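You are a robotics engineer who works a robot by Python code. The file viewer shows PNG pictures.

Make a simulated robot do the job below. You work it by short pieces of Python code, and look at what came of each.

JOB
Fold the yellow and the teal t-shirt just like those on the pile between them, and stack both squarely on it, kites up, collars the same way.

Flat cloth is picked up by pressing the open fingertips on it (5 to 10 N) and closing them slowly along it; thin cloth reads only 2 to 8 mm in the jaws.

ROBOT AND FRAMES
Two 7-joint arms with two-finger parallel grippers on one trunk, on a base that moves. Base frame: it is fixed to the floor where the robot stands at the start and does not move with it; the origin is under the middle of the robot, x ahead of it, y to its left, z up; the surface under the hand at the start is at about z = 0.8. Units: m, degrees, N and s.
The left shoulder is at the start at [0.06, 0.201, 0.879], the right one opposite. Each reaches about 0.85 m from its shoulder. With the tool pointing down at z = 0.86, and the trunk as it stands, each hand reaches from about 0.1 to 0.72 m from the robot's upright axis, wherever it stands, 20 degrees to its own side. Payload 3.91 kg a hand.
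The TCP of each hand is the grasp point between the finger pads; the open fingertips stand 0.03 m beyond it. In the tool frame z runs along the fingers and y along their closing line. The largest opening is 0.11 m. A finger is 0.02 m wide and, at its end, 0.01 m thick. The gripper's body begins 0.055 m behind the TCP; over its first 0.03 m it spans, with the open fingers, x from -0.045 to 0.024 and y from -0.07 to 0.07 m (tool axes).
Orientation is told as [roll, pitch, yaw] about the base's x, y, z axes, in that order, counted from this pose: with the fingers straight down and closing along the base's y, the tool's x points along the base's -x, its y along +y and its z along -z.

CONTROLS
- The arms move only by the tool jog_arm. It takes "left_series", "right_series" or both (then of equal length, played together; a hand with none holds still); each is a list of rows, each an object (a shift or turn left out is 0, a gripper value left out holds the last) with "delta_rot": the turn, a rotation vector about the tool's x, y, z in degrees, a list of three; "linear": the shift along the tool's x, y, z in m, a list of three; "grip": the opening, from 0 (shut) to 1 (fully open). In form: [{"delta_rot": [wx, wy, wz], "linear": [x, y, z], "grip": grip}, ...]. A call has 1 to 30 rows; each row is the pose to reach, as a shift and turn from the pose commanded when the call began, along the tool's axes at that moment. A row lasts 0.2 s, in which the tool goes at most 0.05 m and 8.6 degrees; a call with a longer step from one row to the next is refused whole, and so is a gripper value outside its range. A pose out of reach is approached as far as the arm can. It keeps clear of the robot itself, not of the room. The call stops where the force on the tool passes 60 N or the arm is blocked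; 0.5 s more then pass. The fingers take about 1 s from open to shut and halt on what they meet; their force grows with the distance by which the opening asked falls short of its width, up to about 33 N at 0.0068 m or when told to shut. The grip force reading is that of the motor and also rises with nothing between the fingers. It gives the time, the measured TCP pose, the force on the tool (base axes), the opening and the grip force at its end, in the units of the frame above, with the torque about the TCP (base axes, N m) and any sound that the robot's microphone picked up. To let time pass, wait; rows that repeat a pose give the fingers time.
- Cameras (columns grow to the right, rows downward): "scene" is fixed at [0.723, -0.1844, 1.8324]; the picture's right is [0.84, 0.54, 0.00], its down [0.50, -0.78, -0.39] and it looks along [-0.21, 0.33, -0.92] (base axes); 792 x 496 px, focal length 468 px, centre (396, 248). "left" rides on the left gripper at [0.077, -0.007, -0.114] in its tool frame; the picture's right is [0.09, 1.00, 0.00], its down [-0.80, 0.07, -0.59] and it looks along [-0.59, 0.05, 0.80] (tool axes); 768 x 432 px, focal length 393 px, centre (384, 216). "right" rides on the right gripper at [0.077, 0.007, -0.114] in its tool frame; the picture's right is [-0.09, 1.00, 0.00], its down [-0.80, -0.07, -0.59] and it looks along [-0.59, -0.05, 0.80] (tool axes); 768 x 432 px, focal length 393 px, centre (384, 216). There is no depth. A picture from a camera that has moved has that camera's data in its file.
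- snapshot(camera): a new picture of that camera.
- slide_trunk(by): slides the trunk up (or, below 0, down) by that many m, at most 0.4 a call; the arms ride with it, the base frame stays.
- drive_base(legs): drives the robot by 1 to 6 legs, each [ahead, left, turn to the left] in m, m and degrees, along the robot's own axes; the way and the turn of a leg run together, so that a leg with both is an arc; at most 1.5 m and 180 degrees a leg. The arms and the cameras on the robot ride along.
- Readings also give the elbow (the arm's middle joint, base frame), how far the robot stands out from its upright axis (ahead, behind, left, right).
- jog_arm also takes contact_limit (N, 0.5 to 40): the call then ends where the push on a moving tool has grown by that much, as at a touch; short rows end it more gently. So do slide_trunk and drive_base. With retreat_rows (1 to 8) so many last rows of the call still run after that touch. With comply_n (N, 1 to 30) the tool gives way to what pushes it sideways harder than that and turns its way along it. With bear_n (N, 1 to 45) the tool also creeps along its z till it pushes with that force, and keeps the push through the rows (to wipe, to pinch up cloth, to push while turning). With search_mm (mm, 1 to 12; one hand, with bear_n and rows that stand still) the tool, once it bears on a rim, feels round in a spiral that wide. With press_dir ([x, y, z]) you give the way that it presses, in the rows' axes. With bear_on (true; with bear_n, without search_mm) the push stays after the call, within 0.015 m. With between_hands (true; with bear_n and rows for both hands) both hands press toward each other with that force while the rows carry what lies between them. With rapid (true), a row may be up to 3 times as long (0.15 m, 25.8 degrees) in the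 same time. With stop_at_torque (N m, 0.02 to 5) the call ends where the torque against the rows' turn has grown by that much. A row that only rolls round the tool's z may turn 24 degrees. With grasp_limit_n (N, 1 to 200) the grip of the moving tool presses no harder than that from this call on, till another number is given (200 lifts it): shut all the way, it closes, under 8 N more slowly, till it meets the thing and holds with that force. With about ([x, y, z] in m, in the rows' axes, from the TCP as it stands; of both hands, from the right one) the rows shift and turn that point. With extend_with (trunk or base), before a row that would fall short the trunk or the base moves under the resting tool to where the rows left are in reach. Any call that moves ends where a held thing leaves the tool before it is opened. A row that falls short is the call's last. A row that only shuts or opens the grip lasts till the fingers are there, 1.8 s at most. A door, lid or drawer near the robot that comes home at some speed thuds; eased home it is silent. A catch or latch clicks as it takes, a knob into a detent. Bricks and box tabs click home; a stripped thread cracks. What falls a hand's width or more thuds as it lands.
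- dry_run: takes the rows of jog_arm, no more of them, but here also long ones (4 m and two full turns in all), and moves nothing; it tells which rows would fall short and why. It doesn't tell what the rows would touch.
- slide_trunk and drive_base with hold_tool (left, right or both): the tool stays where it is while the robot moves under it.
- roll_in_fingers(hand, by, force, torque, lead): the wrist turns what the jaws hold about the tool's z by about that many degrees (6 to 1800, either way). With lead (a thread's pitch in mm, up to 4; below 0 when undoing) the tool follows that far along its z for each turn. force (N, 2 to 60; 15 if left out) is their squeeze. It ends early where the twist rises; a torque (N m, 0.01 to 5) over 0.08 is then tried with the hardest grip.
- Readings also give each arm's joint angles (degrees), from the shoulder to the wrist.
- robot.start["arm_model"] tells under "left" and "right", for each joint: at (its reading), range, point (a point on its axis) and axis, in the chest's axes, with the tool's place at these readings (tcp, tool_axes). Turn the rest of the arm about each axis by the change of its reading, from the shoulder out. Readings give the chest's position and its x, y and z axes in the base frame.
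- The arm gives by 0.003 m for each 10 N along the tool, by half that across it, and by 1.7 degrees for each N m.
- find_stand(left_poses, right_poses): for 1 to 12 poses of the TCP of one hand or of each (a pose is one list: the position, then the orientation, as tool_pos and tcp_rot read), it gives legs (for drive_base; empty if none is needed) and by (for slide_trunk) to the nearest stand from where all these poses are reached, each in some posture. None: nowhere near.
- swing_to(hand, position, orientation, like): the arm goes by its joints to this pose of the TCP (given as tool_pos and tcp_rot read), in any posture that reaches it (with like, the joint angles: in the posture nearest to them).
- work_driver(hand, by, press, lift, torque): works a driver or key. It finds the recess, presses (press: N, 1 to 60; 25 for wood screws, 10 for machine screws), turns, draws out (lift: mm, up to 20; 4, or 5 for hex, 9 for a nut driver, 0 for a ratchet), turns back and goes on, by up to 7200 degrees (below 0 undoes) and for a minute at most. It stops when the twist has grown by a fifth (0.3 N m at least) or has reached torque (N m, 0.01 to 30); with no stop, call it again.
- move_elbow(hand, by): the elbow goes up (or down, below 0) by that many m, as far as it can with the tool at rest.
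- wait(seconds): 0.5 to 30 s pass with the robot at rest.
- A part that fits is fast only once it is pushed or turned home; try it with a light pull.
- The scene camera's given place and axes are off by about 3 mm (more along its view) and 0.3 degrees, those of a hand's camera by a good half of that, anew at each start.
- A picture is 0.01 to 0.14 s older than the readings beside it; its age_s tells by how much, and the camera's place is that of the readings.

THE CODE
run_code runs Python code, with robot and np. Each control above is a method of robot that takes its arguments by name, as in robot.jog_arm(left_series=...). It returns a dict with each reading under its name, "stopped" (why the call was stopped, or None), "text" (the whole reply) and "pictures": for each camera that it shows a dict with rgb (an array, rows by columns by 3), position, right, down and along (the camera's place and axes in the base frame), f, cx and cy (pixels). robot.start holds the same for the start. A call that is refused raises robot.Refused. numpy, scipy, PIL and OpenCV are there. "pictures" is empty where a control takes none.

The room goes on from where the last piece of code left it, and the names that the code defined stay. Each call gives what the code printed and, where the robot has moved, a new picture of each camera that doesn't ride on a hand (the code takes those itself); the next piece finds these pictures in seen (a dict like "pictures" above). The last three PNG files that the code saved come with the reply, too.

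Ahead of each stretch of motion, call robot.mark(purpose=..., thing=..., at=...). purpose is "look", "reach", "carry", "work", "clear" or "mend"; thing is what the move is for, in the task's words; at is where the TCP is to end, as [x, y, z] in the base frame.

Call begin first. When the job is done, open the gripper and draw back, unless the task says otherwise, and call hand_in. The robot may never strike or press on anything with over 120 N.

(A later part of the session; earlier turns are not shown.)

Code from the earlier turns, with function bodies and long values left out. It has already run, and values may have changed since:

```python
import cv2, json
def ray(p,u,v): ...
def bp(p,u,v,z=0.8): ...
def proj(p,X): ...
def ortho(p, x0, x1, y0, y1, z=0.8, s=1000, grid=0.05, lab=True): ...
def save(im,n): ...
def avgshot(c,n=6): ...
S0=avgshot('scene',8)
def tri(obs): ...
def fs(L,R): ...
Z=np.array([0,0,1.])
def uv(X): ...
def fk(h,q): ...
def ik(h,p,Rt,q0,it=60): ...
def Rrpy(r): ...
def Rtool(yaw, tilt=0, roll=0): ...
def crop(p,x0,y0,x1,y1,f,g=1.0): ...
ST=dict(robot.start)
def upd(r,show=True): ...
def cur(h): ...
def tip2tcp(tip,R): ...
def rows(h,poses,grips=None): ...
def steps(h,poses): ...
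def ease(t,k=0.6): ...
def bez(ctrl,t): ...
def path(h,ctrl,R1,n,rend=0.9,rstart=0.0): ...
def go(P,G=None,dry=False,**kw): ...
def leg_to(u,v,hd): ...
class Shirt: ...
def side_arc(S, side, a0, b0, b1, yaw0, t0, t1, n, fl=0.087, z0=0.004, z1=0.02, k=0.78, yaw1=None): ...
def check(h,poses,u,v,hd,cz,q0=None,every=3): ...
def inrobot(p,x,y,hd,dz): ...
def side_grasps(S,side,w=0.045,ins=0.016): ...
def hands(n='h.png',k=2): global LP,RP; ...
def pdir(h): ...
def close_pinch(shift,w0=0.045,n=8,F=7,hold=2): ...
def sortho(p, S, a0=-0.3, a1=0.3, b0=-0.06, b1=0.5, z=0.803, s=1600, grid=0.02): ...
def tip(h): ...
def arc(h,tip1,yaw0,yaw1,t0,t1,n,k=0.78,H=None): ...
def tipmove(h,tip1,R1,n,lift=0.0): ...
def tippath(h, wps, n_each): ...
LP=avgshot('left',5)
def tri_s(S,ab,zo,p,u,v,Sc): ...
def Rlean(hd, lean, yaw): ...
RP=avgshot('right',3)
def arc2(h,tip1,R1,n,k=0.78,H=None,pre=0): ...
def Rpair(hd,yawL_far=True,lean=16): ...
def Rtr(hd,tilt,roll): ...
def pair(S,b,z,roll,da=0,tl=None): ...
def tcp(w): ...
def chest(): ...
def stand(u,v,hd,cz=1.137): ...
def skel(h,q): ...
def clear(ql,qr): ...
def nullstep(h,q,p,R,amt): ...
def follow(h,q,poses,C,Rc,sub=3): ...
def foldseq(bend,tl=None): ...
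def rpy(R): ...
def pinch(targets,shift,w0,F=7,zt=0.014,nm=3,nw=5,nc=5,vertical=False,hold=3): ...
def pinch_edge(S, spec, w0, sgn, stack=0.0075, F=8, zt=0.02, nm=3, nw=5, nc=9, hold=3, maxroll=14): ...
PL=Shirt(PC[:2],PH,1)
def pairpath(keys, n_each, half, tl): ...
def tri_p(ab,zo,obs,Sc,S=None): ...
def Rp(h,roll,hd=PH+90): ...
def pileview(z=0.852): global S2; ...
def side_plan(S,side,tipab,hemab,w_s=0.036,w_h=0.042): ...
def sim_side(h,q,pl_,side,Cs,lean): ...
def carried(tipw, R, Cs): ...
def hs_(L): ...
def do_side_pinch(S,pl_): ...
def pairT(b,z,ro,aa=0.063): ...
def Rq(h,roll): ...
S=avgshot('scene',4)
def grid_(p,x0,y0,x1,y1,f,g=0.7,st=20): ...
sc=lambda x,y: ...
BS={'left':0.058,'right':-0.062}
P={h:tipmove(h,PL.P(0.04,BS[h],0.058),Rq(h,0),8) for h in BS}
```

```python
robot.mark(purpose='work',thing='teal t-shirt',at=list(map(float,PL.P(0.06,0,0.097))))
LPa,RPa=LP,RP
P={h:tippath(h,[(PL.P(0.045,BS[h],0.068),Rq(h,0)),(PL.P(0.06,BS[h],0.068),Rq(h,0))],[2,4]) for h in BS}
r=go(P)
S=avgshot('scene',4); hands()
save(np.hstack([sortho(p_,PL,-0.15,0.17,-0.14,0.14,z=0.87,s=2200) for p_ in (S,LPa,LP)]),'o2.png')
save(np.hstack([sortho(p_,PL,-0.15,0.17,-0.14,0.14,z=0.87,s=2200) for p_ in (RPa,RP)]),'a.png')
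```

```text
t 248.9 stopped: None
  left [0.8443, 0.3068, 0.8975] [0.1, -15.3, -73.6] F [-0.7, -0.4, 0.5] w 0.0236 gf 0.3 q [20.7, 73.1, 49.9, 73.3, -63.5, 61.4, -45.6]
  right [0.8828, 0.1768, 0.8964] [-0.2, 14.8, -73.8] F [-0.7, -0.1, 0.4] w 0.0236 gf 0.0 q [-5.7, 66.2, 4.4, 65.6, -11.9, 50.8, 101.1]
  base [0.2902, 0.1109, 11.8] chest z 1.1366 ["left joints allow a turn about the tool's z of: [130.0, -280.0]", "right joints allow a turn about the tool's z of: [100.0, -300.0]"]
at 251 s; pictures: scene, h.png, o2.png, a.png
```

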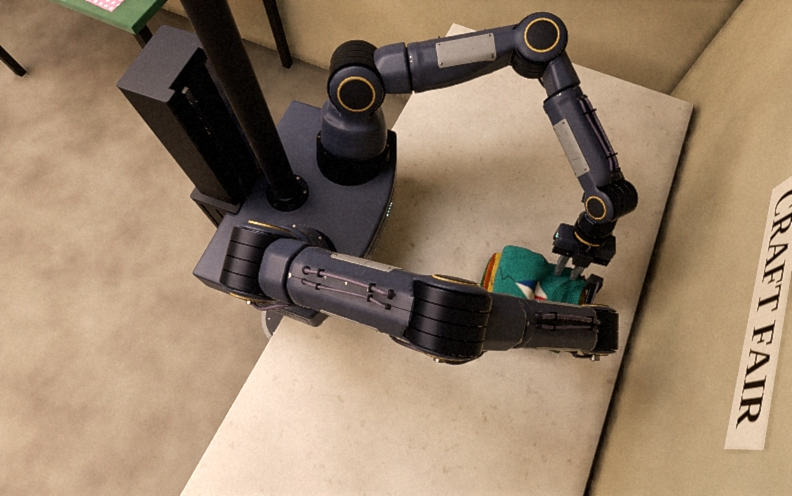

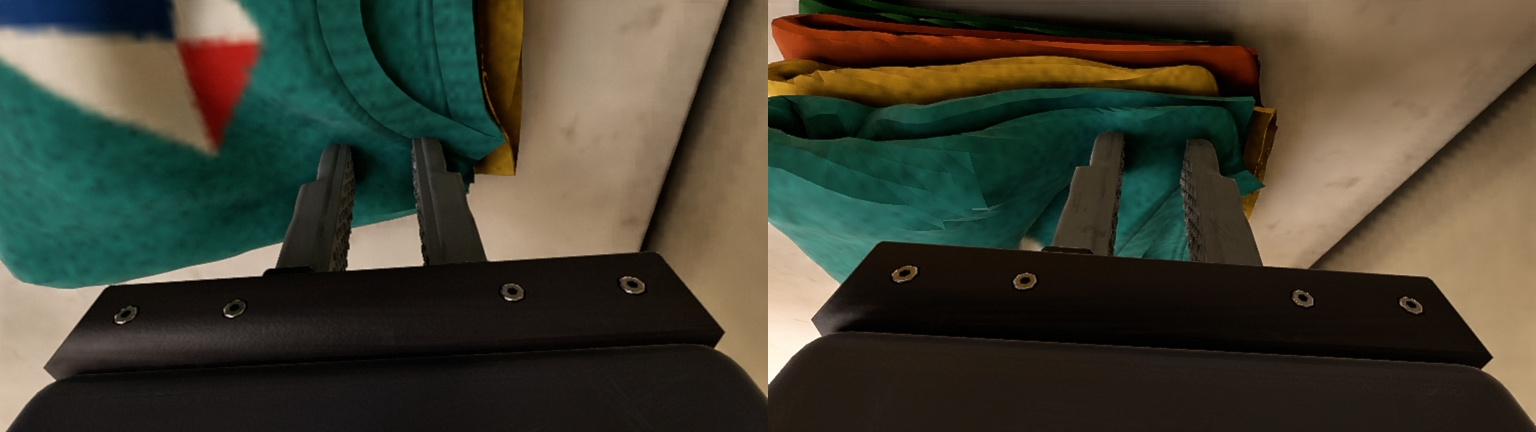

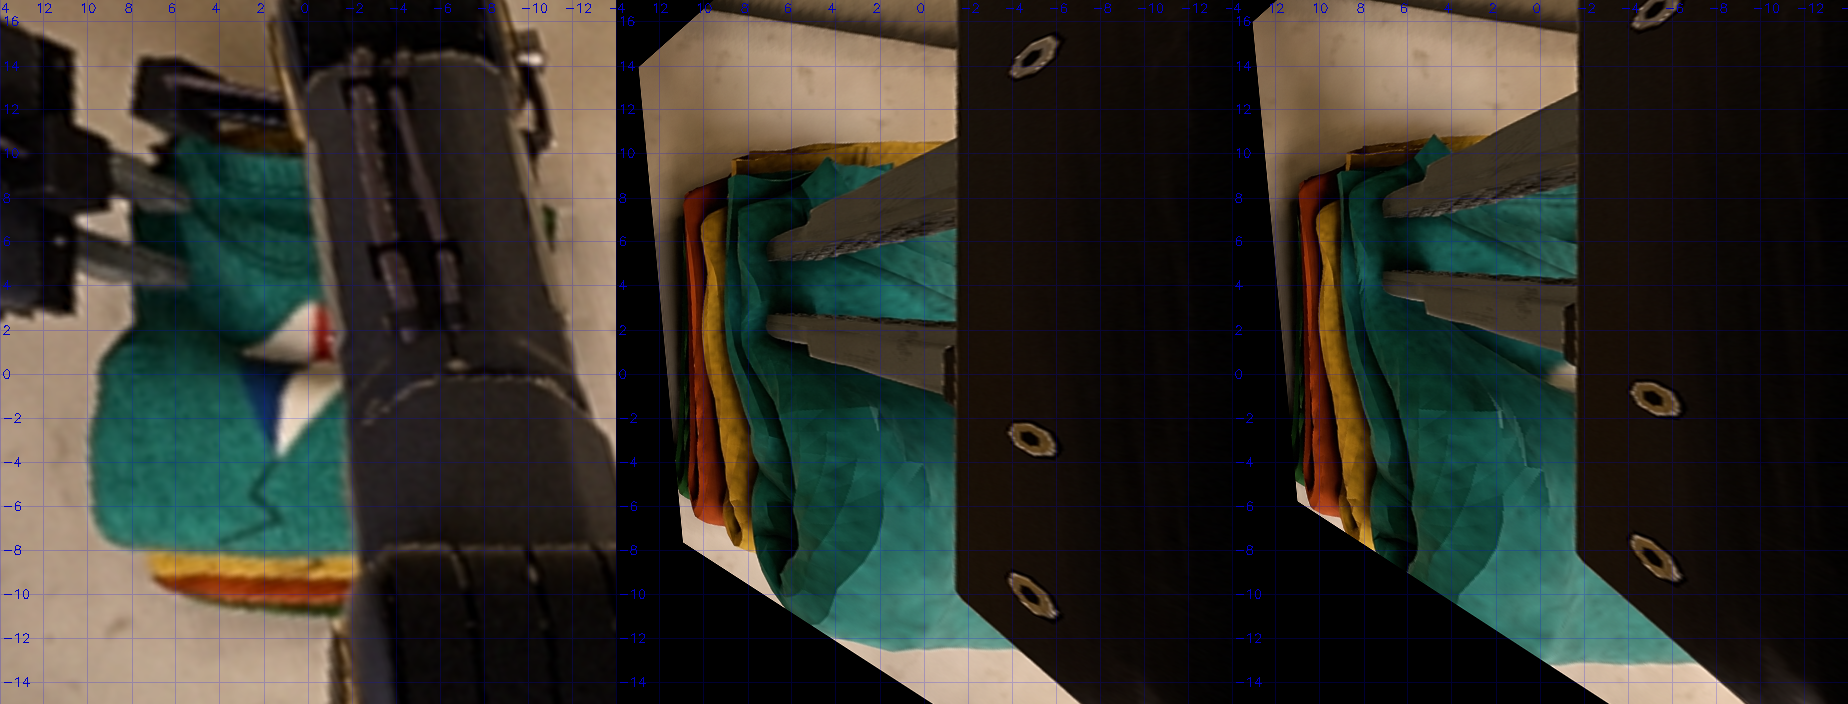

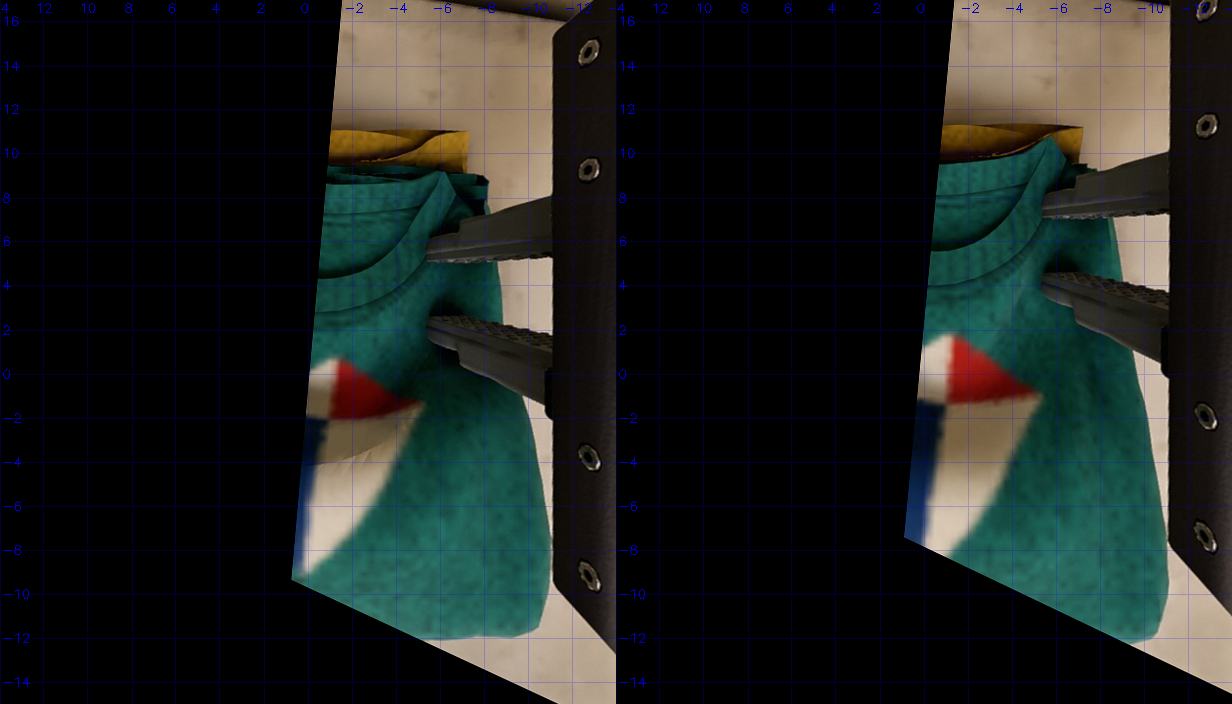

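```python
LP=avgshot('left',6)
save(grid_(LPa,0,0,330,240,4.2,0.6),'a.png'); save(grid_(LP,0,0,330,240,4.2,0.6),'b.png')
print(PL.ab(LP['position']),LP['position'])
```

```text
[0.052 0.17 ] [0.8071 0.404  0.9875]
at 257 s; pictures: a.png, b.png
```

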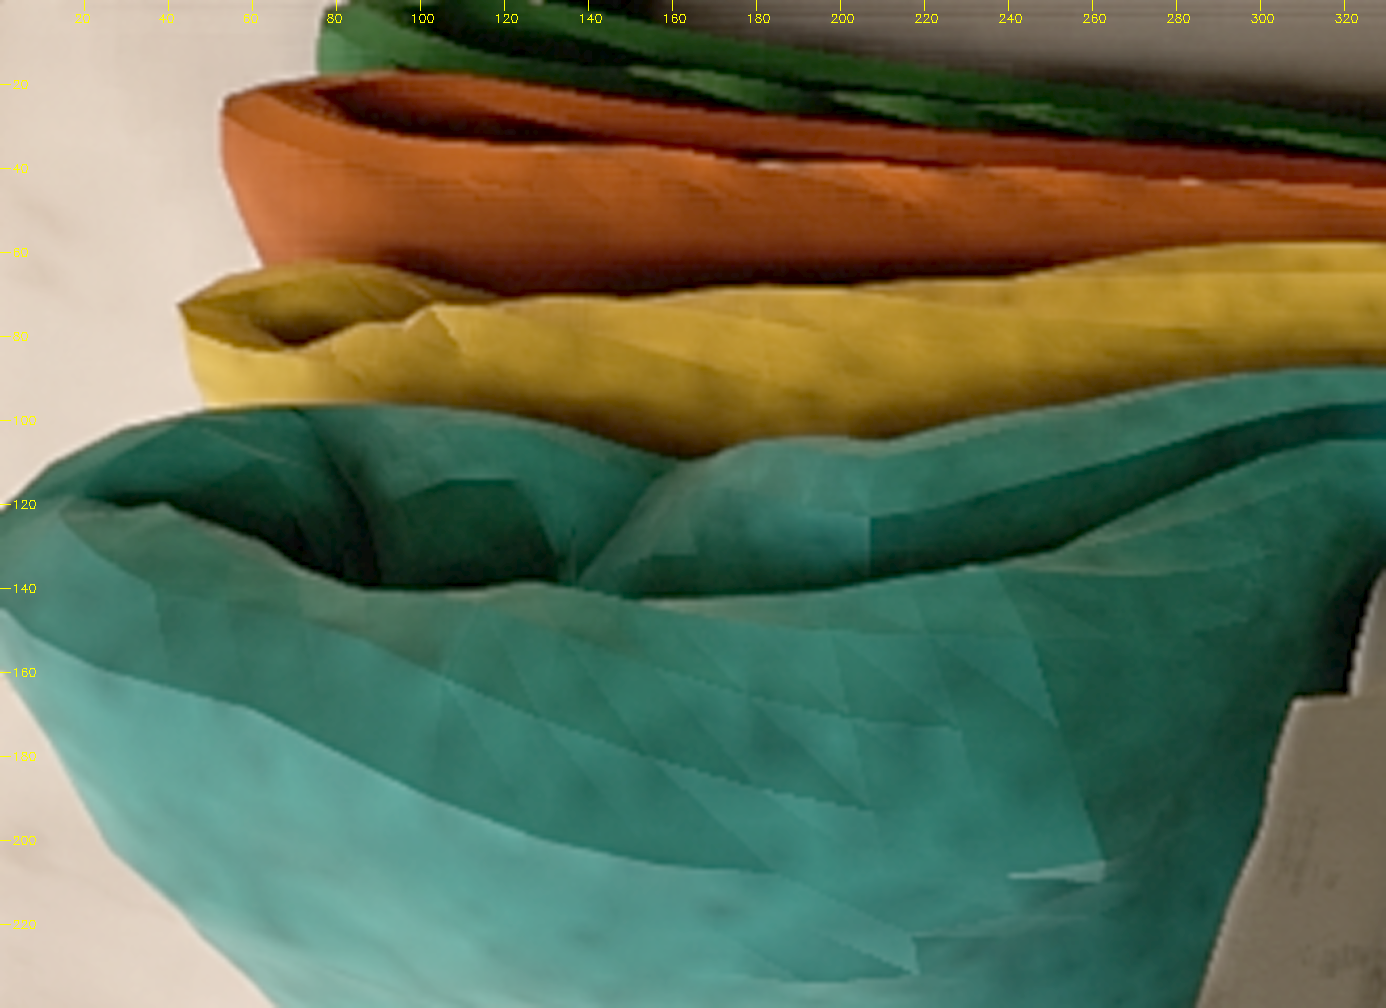

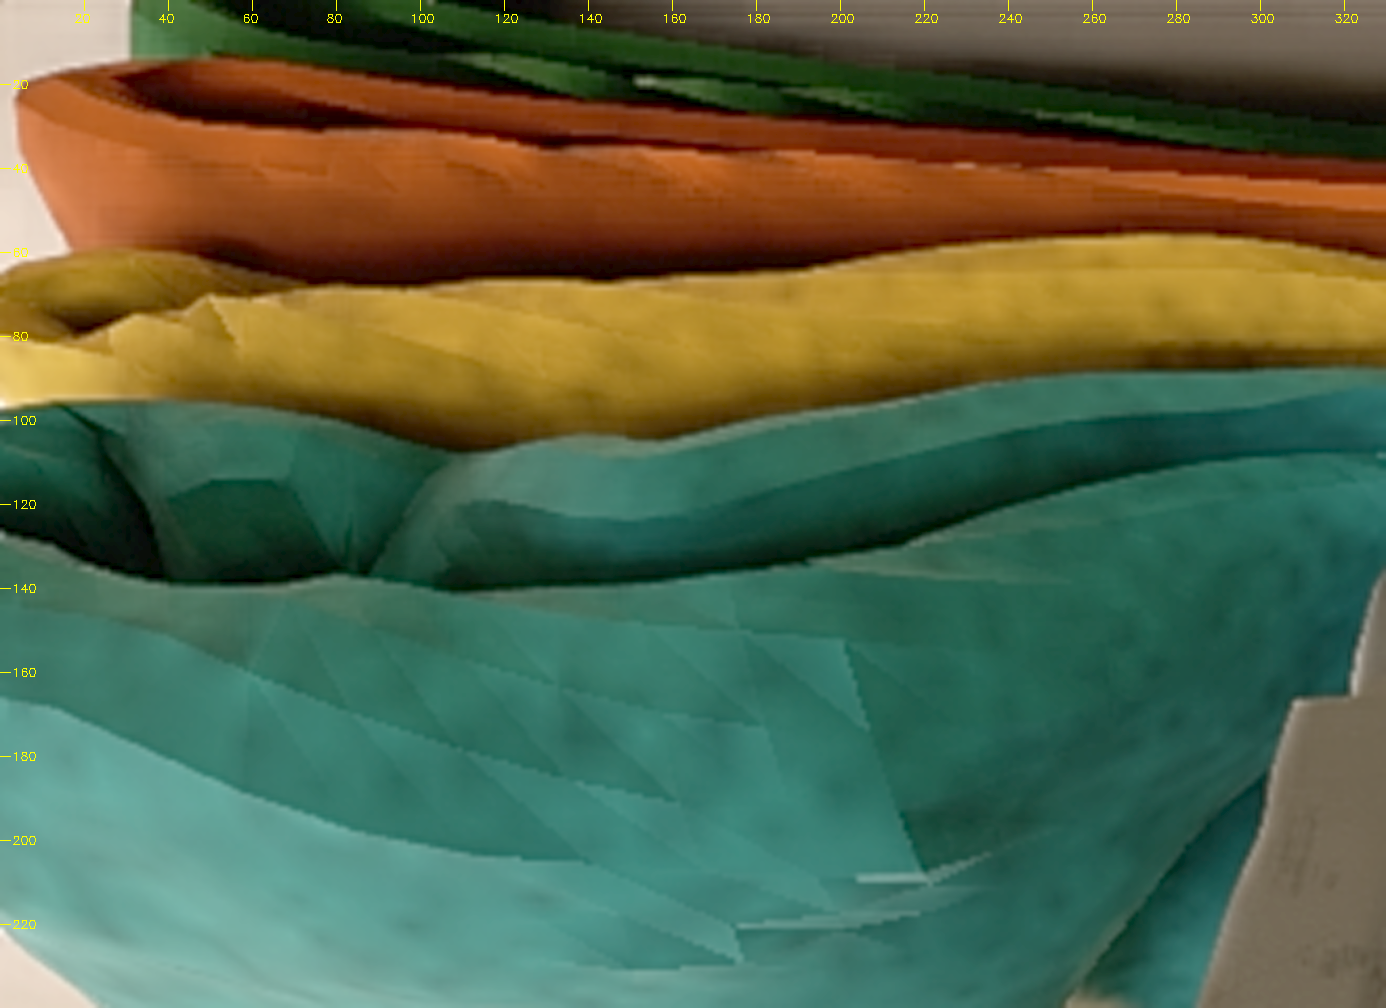

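```python
BS={'left':0.05,'right':-0.054}
robot.mark(purpose='reach',thing='teal t-shirt',at=list(map(float,PL.P(0.018,0,0.10))))
P={h:tippath(h,[(PL.P(0.06,BS[h]*1.12,0.098),Rq(h,-1)),(PL.P(0.04,BS[h]*1.04,0.114),Rq(h,-3.5)),(PL.P(0.018,BS[h],0.102),Rq(h,-5.5))],[3,2,2]) for h in BS}
r=go(P,dry=True)
if 'every row' in r['text']:
    r=go(P)
    P={h:tipmove(h,PL.P(0.018,BS[h],0.060),Rq(h,-5.5),8) for h in BS}
    r=go(P,contact_limit=2.0)
    for h in BS: print(h,PL.ab(tip(h)),tip(h)[2])
    S=avgshot('scene',4);hands()
    save(np.hstack([sortho(p_,PL,-0.15,0.17,-0.14,0.14,z=0.88,s=2200) for p_ in (S,LP,RP)]),'o2.png')
```

```text
{'left': [0.014, 1.25], 'right': [0.014, 1.25]}
every row is in reach
t 259.0 stopped: None
  left [0.8097, 0.2871, 0.931] [-6.0, -15.0, -71.8] F [0.0, -0.4, 0.3] w 0.0236 gf 0.1 q [20.6, 69.3, 52.2, 78.3, -58.6, 66.7, -41.6]
  right [0.8436, 0.1722, 0.931] [-5.7, 14.9, -74.9] F [-0.1, 0.2, -0.6] w 0.0236 gf 0.0 q [-7.5, 60.1, 4.4, 72.2, -9.8, 55.4, 103.2]
  base [0.2903, 0.1109, 11.8] chest z 1.1373 ["left joints allow a turn about the tool's z of: [130.0, -280.0]", "right joints allow a turn about the tool's z of: [100.0, -300.0]"]
t 261.4 stopped: stopped in row 8 (right hand): the force on the tool changed by as much as was asked; the commanded pose now lies on the row's line, as far along as the tool got
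  left [0.81, 0.2868, 0.898] [-5.6, -14.9, -72.0] F [0.0, -0.2, 1.3] w 0.0236 gf 0.1 q [20.6, 72.1, 49.4, 78.0, -60.4, 63.2, -41.9]
  right [0.844, 0.1729, 0.8984] [-5.7, 14.9, -74.9] F [-0.2, 0.0, 1.0] w 0.0236 gf 0.1 q [-6.8, 63.8, 3.7, 71.5, -9.8, 52.3, 102.2]
  base [0.2903, 0.1109, 11.8] chest z 1.1373 ["left joints allow a turn about the tool's z of: [130.0, -280.0]", "right joints allow a turn about the tool's z of: [100.0, -300.0]", "stopped in row 8 (right hand): the force on the tool changed by as much as was asked; the commanded pose now lies on the row's line, as far along as the tool got"]
left [0.018 0.049] 0.8691470814151719
right [ 0.019 -0.054] 0.8695520629878205
at 261 s; pictures: scene, h.png, o2.png
```

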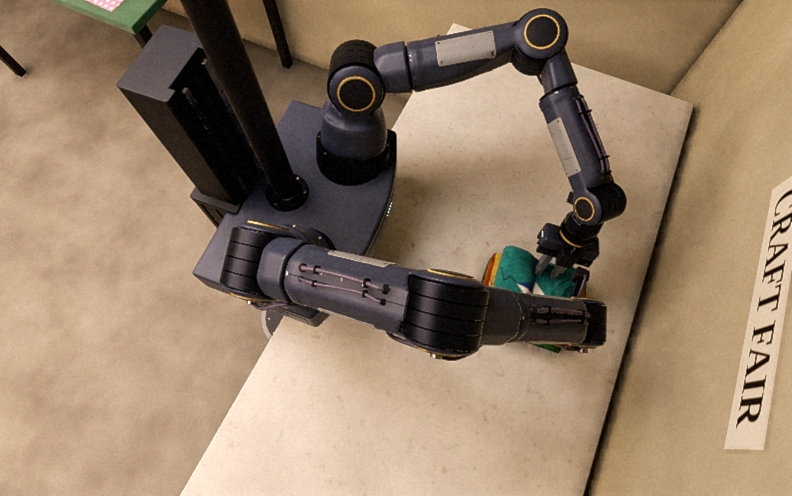

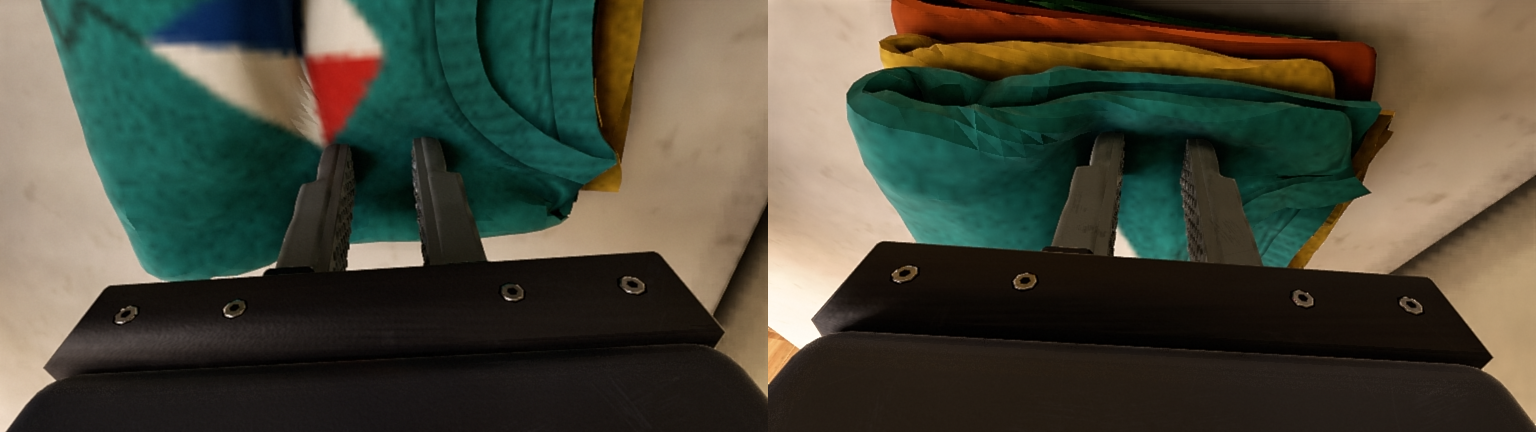

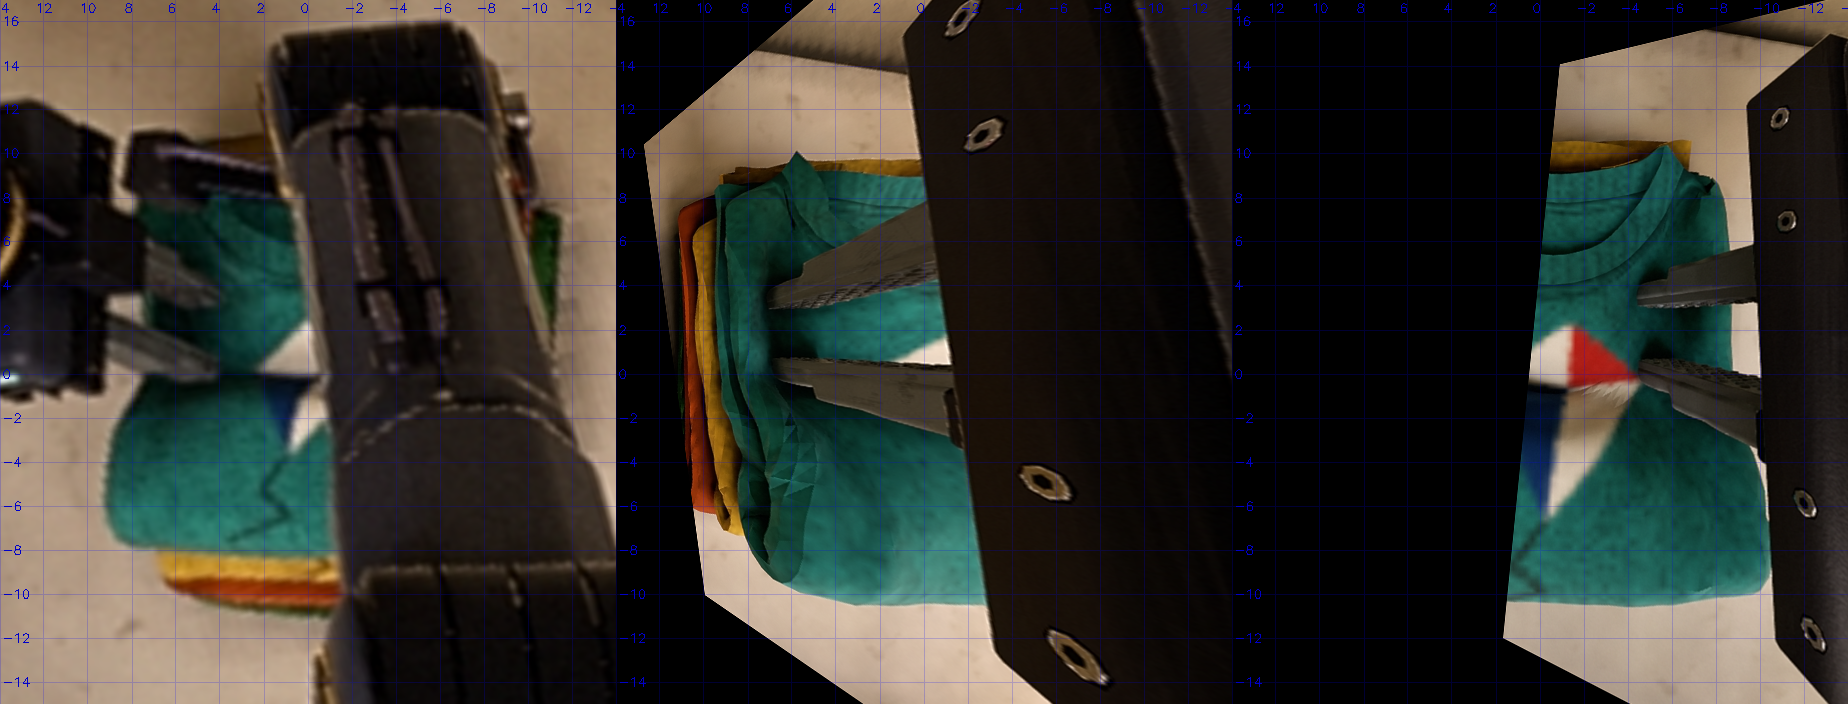

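```python
robot.mark(purpose='work',thing='teal t-shirt',at=list(map(float,PL.P(-0.02,0,0.10))))
def ydir(R):
    y=R[:,1]; return y*np.sign(y@PL.a)
FF={h:tip(h)+(0.0236/2+0.005)*ydir(cur(h)[1])-Z*0.002 for h in BS}
def spread(ws,rolls):
    P={h:[tcp((FF[h]-(w/2+0.005)*ydir(Rq(h,ro)),Rq(h,ro))) for w,ro in zip(ws,rolls)] for h in BS}
    g=list(ws[1:])+[ws[-1]]
    return P,{h:g for h in BS}
ws=np.linspace(0.024,0.078,10); 
P,G=spread(ws,np.linspace(-6.5,-8,10))
for h in BS:
    R=P[h][-1][1]; t=P[h][-1][0]+0.03*R[:,2]; print(h,PL.ab(FF[h]),FF[h][2],PL.ab(t-0.044*ydir(R)),(t-0.044*ydir(R))[2])
r=go(P,G)
S=avgshot('scene',4);hands()
save(np.hstack([sortho(p_,PL,-0.15,0.17,-0.14,0.14,z=0.88,s=2200) for p_ in (S,LP,RP)]),'o2.png')
```

```text
left [0.035 0.049] 0.8655628115098607 [-0.052  0.049] 0.8778100443943465
right [ 0.035 -0.054] 0.8659395951178325 [-0.052 -0.054] 0.8781868280023183
t 263.6 stopped: None
  left [0.7856, 0.2802, 0.9006] [-7.9, -14.8, -71.4] F [1.3, 0.5, 2.0] w 0.0777 gf 0.0 q [21.6, 70.4, 49.2, 82.8, -59.0, 62.8, -39.6]
  right [0.8198, 0.1657, 0.9011] [-8.4, 14.9, -75.6] F [1.0, 0.7, 1.3] w 0.0784 gf 0.1 q [-6.9, 61.6, 3.5, 76.4, -9.0, 52.1, 102.9]
  base [0.2902, 0.1109, 11.8] chest z 1.1373 ["left joints allow a turn about the tool's z of: [130.0, -280.0]", "right joints allow a turn about the tool's z of: [110.0, -300.0]"]
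at 266 s; pictures: scene, h.png, o2.png
```

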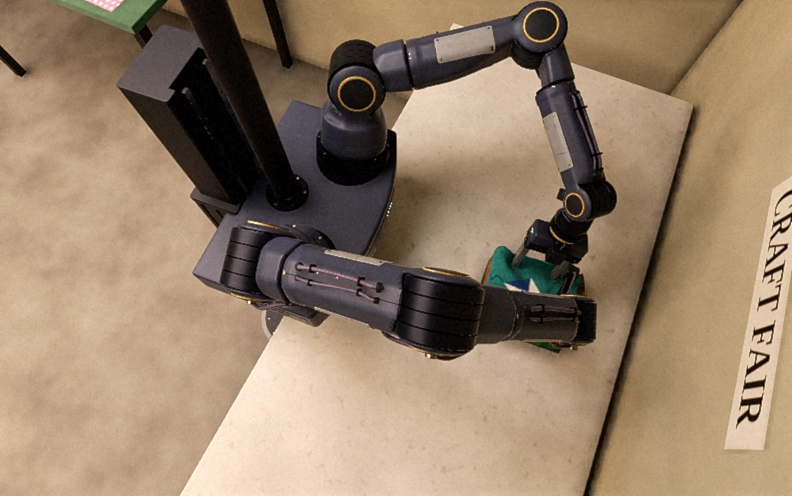

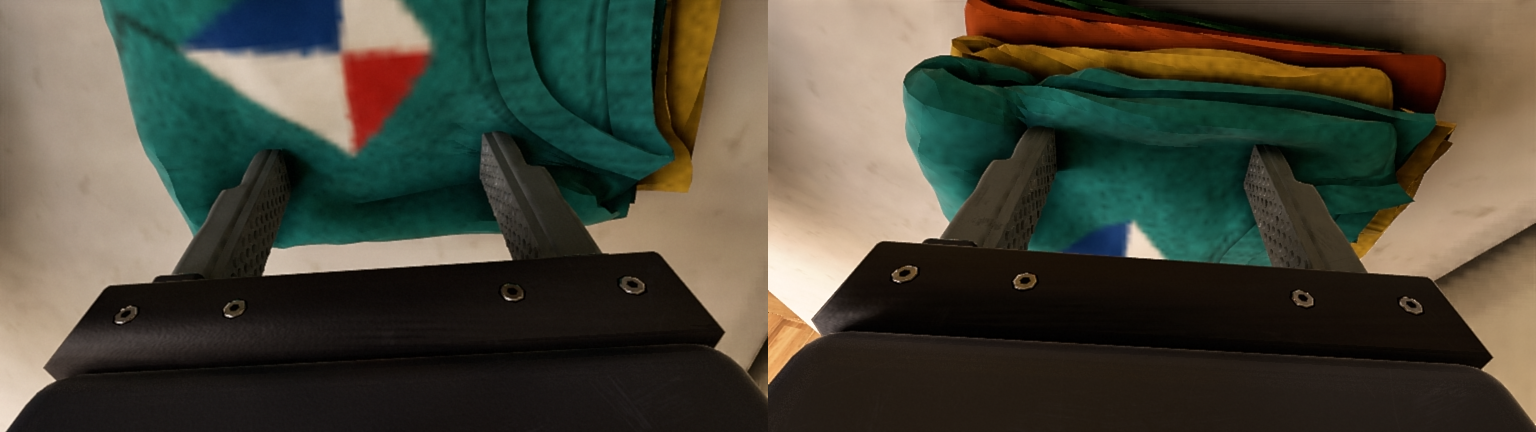

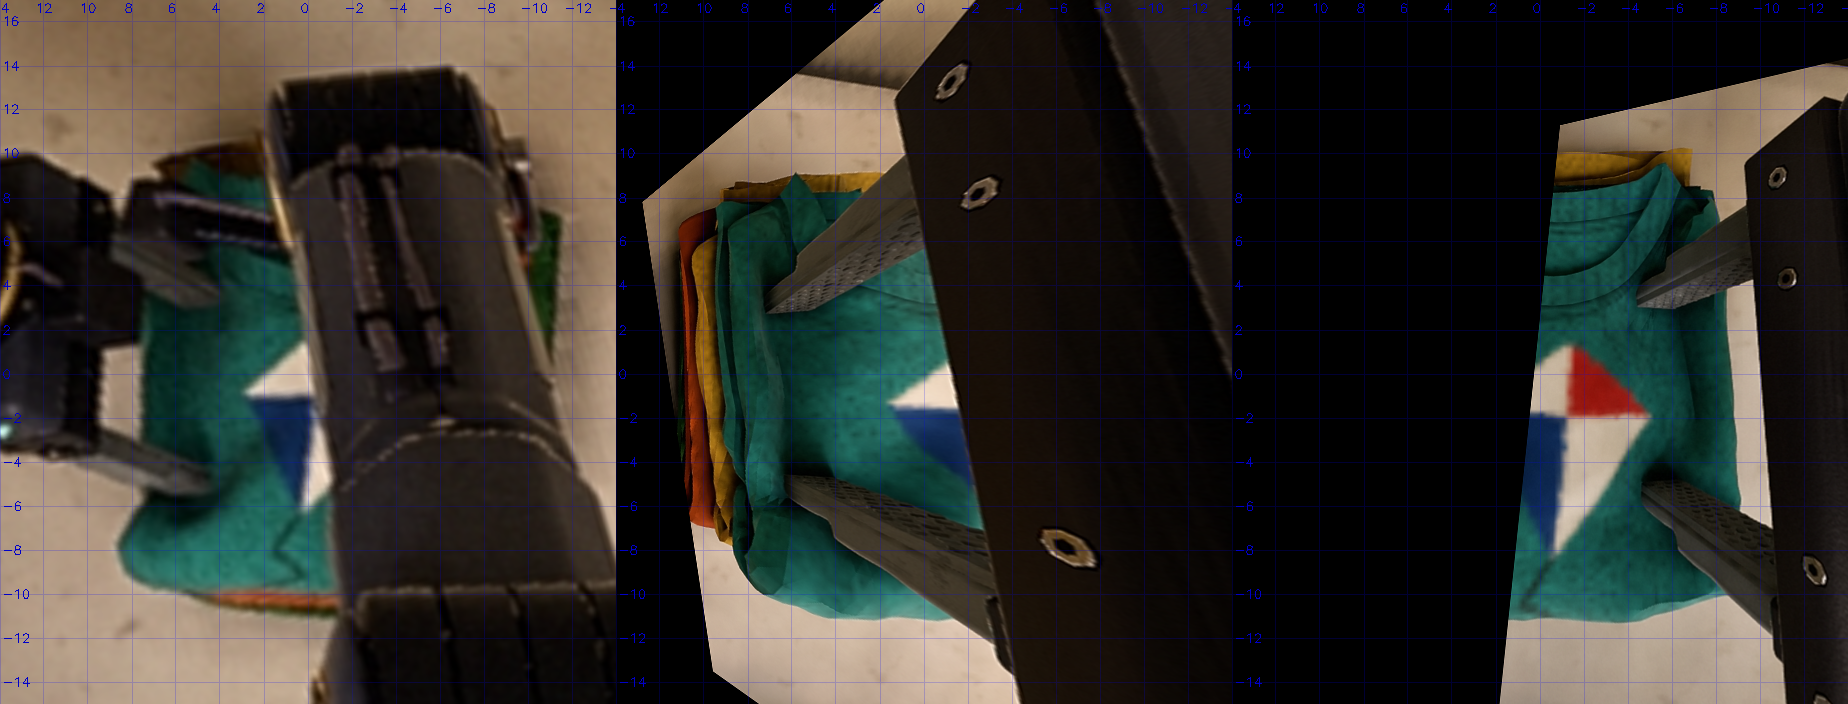

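```python
for h in BS: print(h,PL.ab(tip(h)),tip(h)[2],ST[h+'_grip_width'],ST[h+'_force'])
S=avgshot('scene',4);hands(k=4)
save(grid_(LP,100,0,460,250,3.8,0.6),'a.png'); save(grid_(RP,60,0,460,280,3.4,0.6),'b.png')
```

```text
left [-0.008  0.05 ] 0.8718705685292146 0.0777 [1.3, 0.5, 2.0]
right [-0.008 -0.054] 0.8724197264447049 0.0784 [1.0, 0.7, 1.3]
at 273 s; pictures: h.png, a.png, b.png
```

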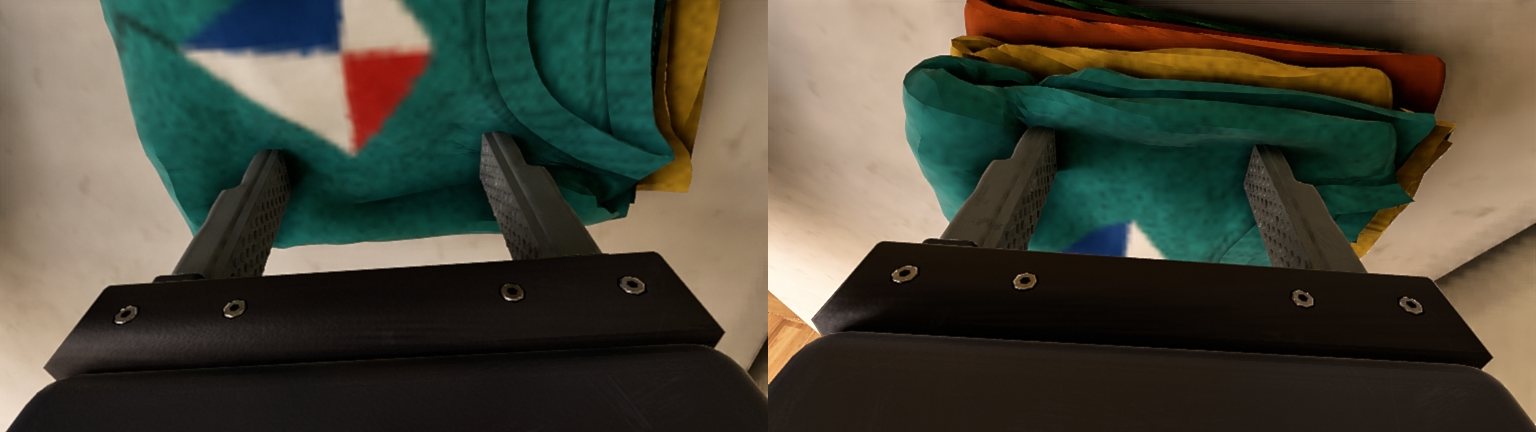

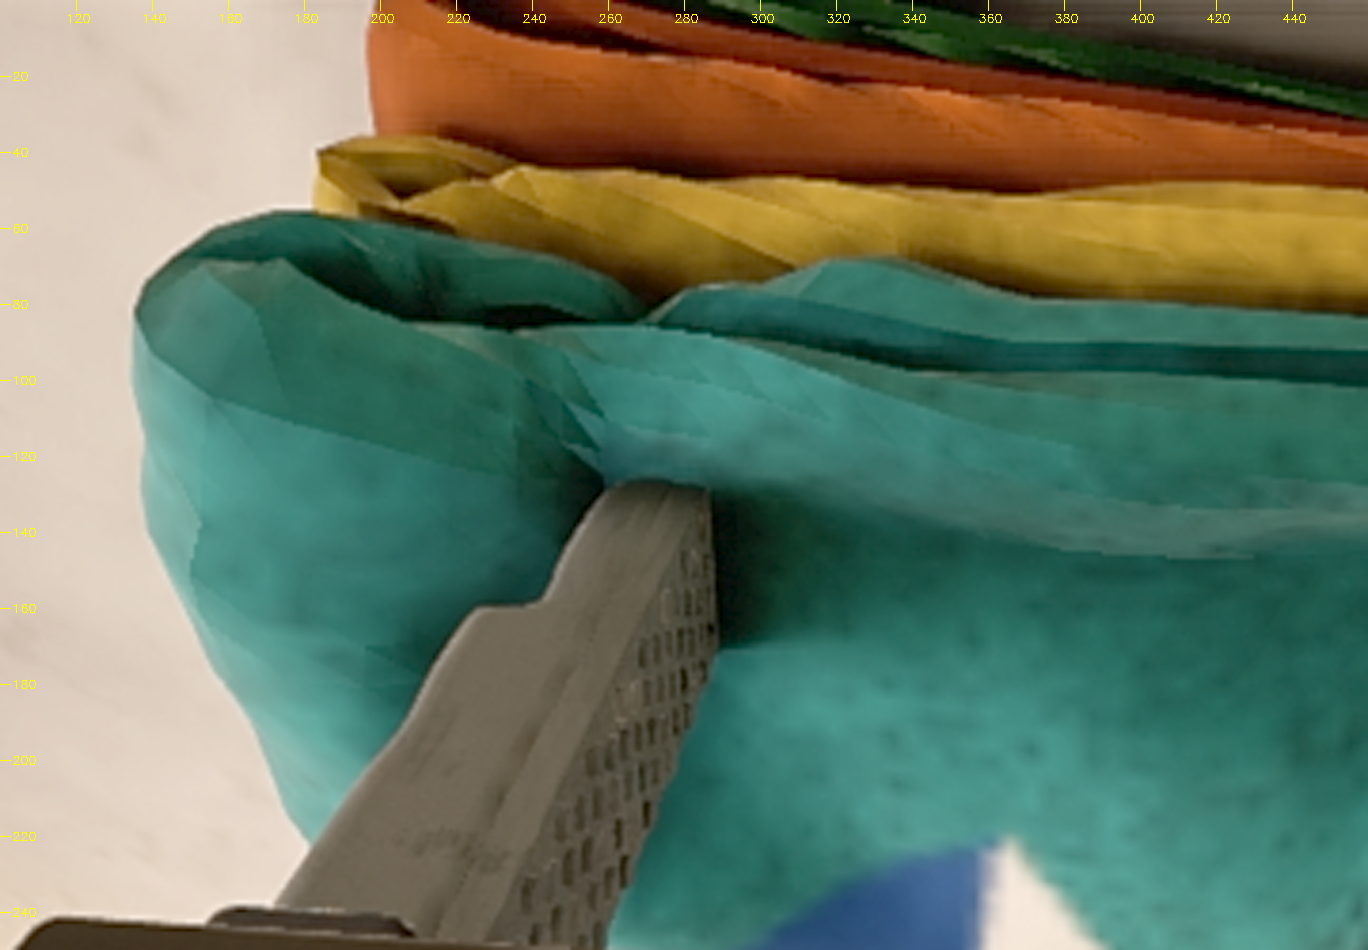

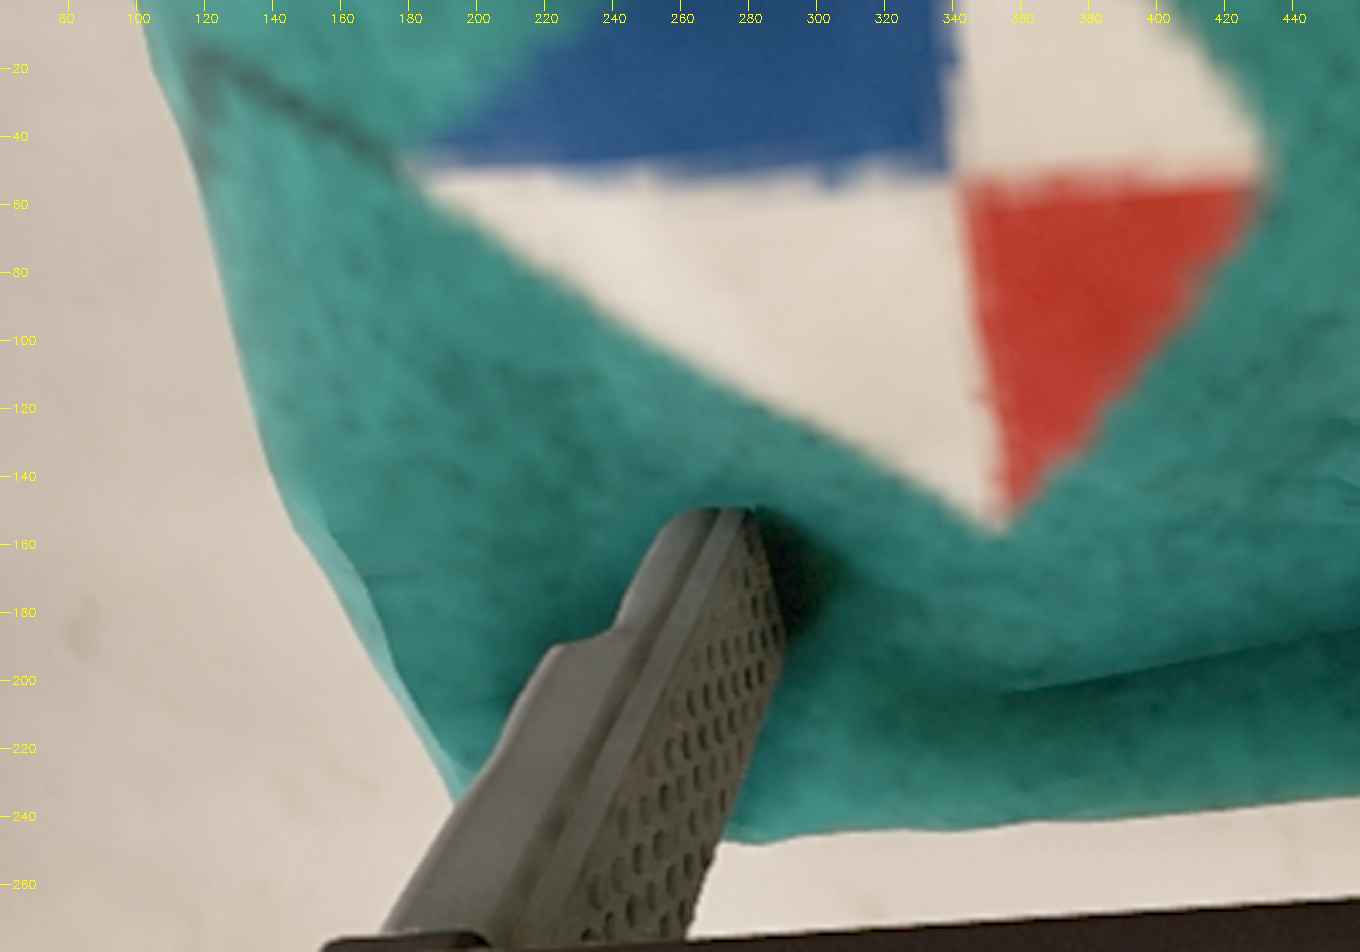

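```python
robot.mark(purpose='clear',thing='teal t-shirt',at=list(map(float,PL.P(-0.008,0,0.20))))
P={h:tippath(h,[(tip(h)+Z*0.035,Rq(h,-7)),(PL.P(-0.008,BS[h]*1.5,0.17),Rq(h,-2))],[3,3]) for h in BS}
r=go(P,{h:[0.078]*6 for h in BS})
S=avgshot('scene',4);hands(k=3)
save(np.hstack([sortho(p_,PL,-0.15,0.17,-0.14,0.14,z=0.885,s=2200) for p_ in (S,LP,RP)]),'o2.png')
```

```text
t 274.4 stopped: None
  left [0.7764, 0.3031, 0.9988] [-2.7, -15.0, -72.7] F [-0.1, -0.3, 0.0] w 0.0779 gf 0.1 q [24.6, 57.7, 55.9, 88.5, -55.0, 67.0, -39.4]
  right [0.8236, 0.1391, 0.9981] [-1.8, 14.9, -74.3] F [-0.2, 0.0, -0.6] w 0.0784 gf 0.1 q [-8.2, 46.5, 3.3, 83.5, -8.8, 53.9, 102.4]
  base [0.2902, 0.1109, 11.8] chest z 1.1373 ["left joints allow a turn about the tool's z of: [140.0, -290.0]", "right joints allow a turn about the tool's z of: [110.0, -310.0]"]
at 274 s; pictures: scene, h.png, o2.png
```

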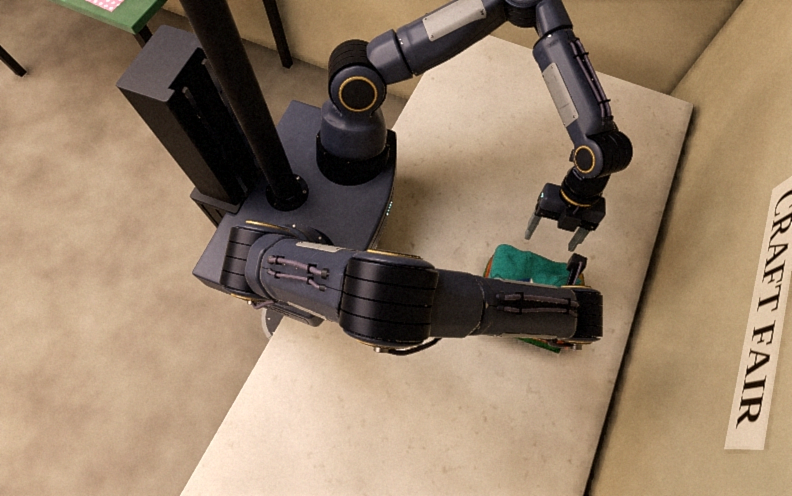

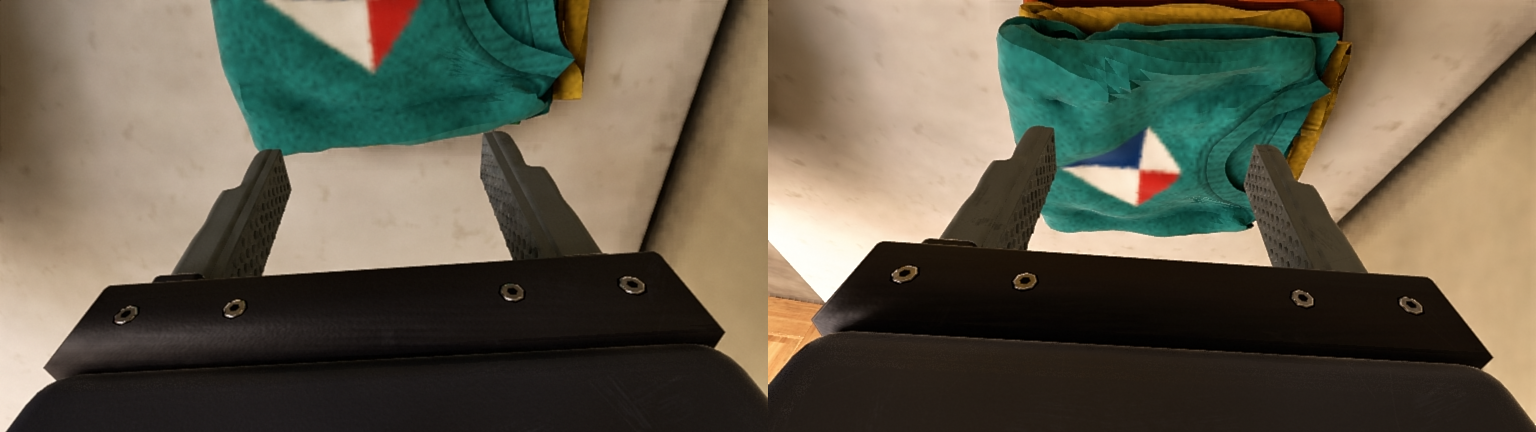

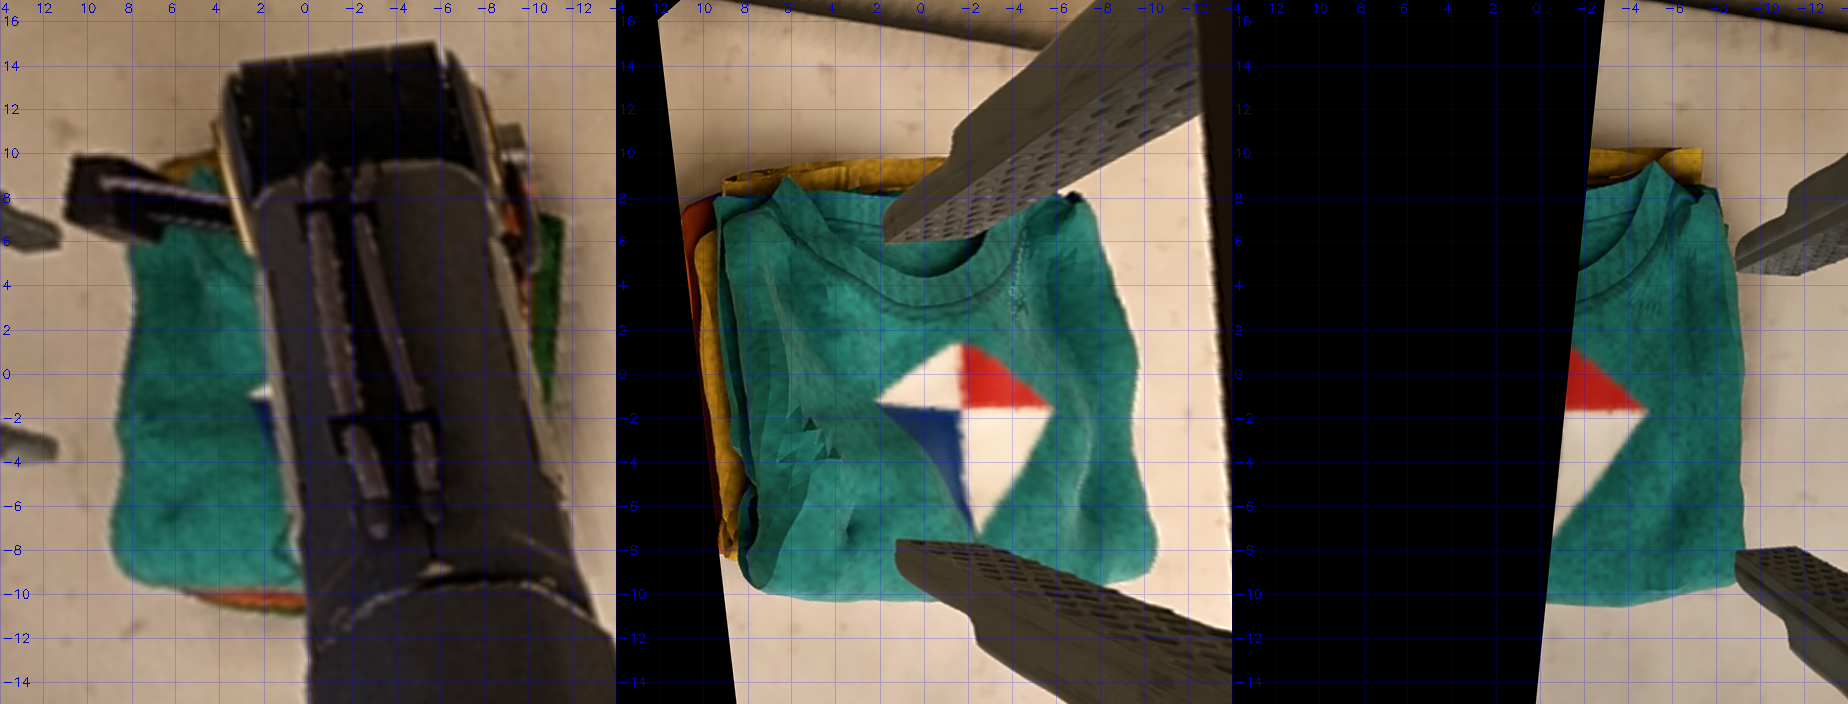

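```python
save(grid_(LP,210,0,620,250,3.4,0.7),'a.png'); save(grid_(RP,200,0,610,180,3.4,0.7),'b.png'); save(grid_(S,470,230,610,360,7,0.9,10),'c.png')
for nm,obs in [('kite right',[(LP,370,206),(RP,373,74)])]:
    X,res=tri(obs); print(nm,PL.ab(X),round(X[2],3),res)
```

```text
kite right [-0.016 -0.049] 0.893 [array([-1.5, -0. ]), array([ 2. , -0.3])]
at 274 s; pictures: a.png, b.png, c.png
```

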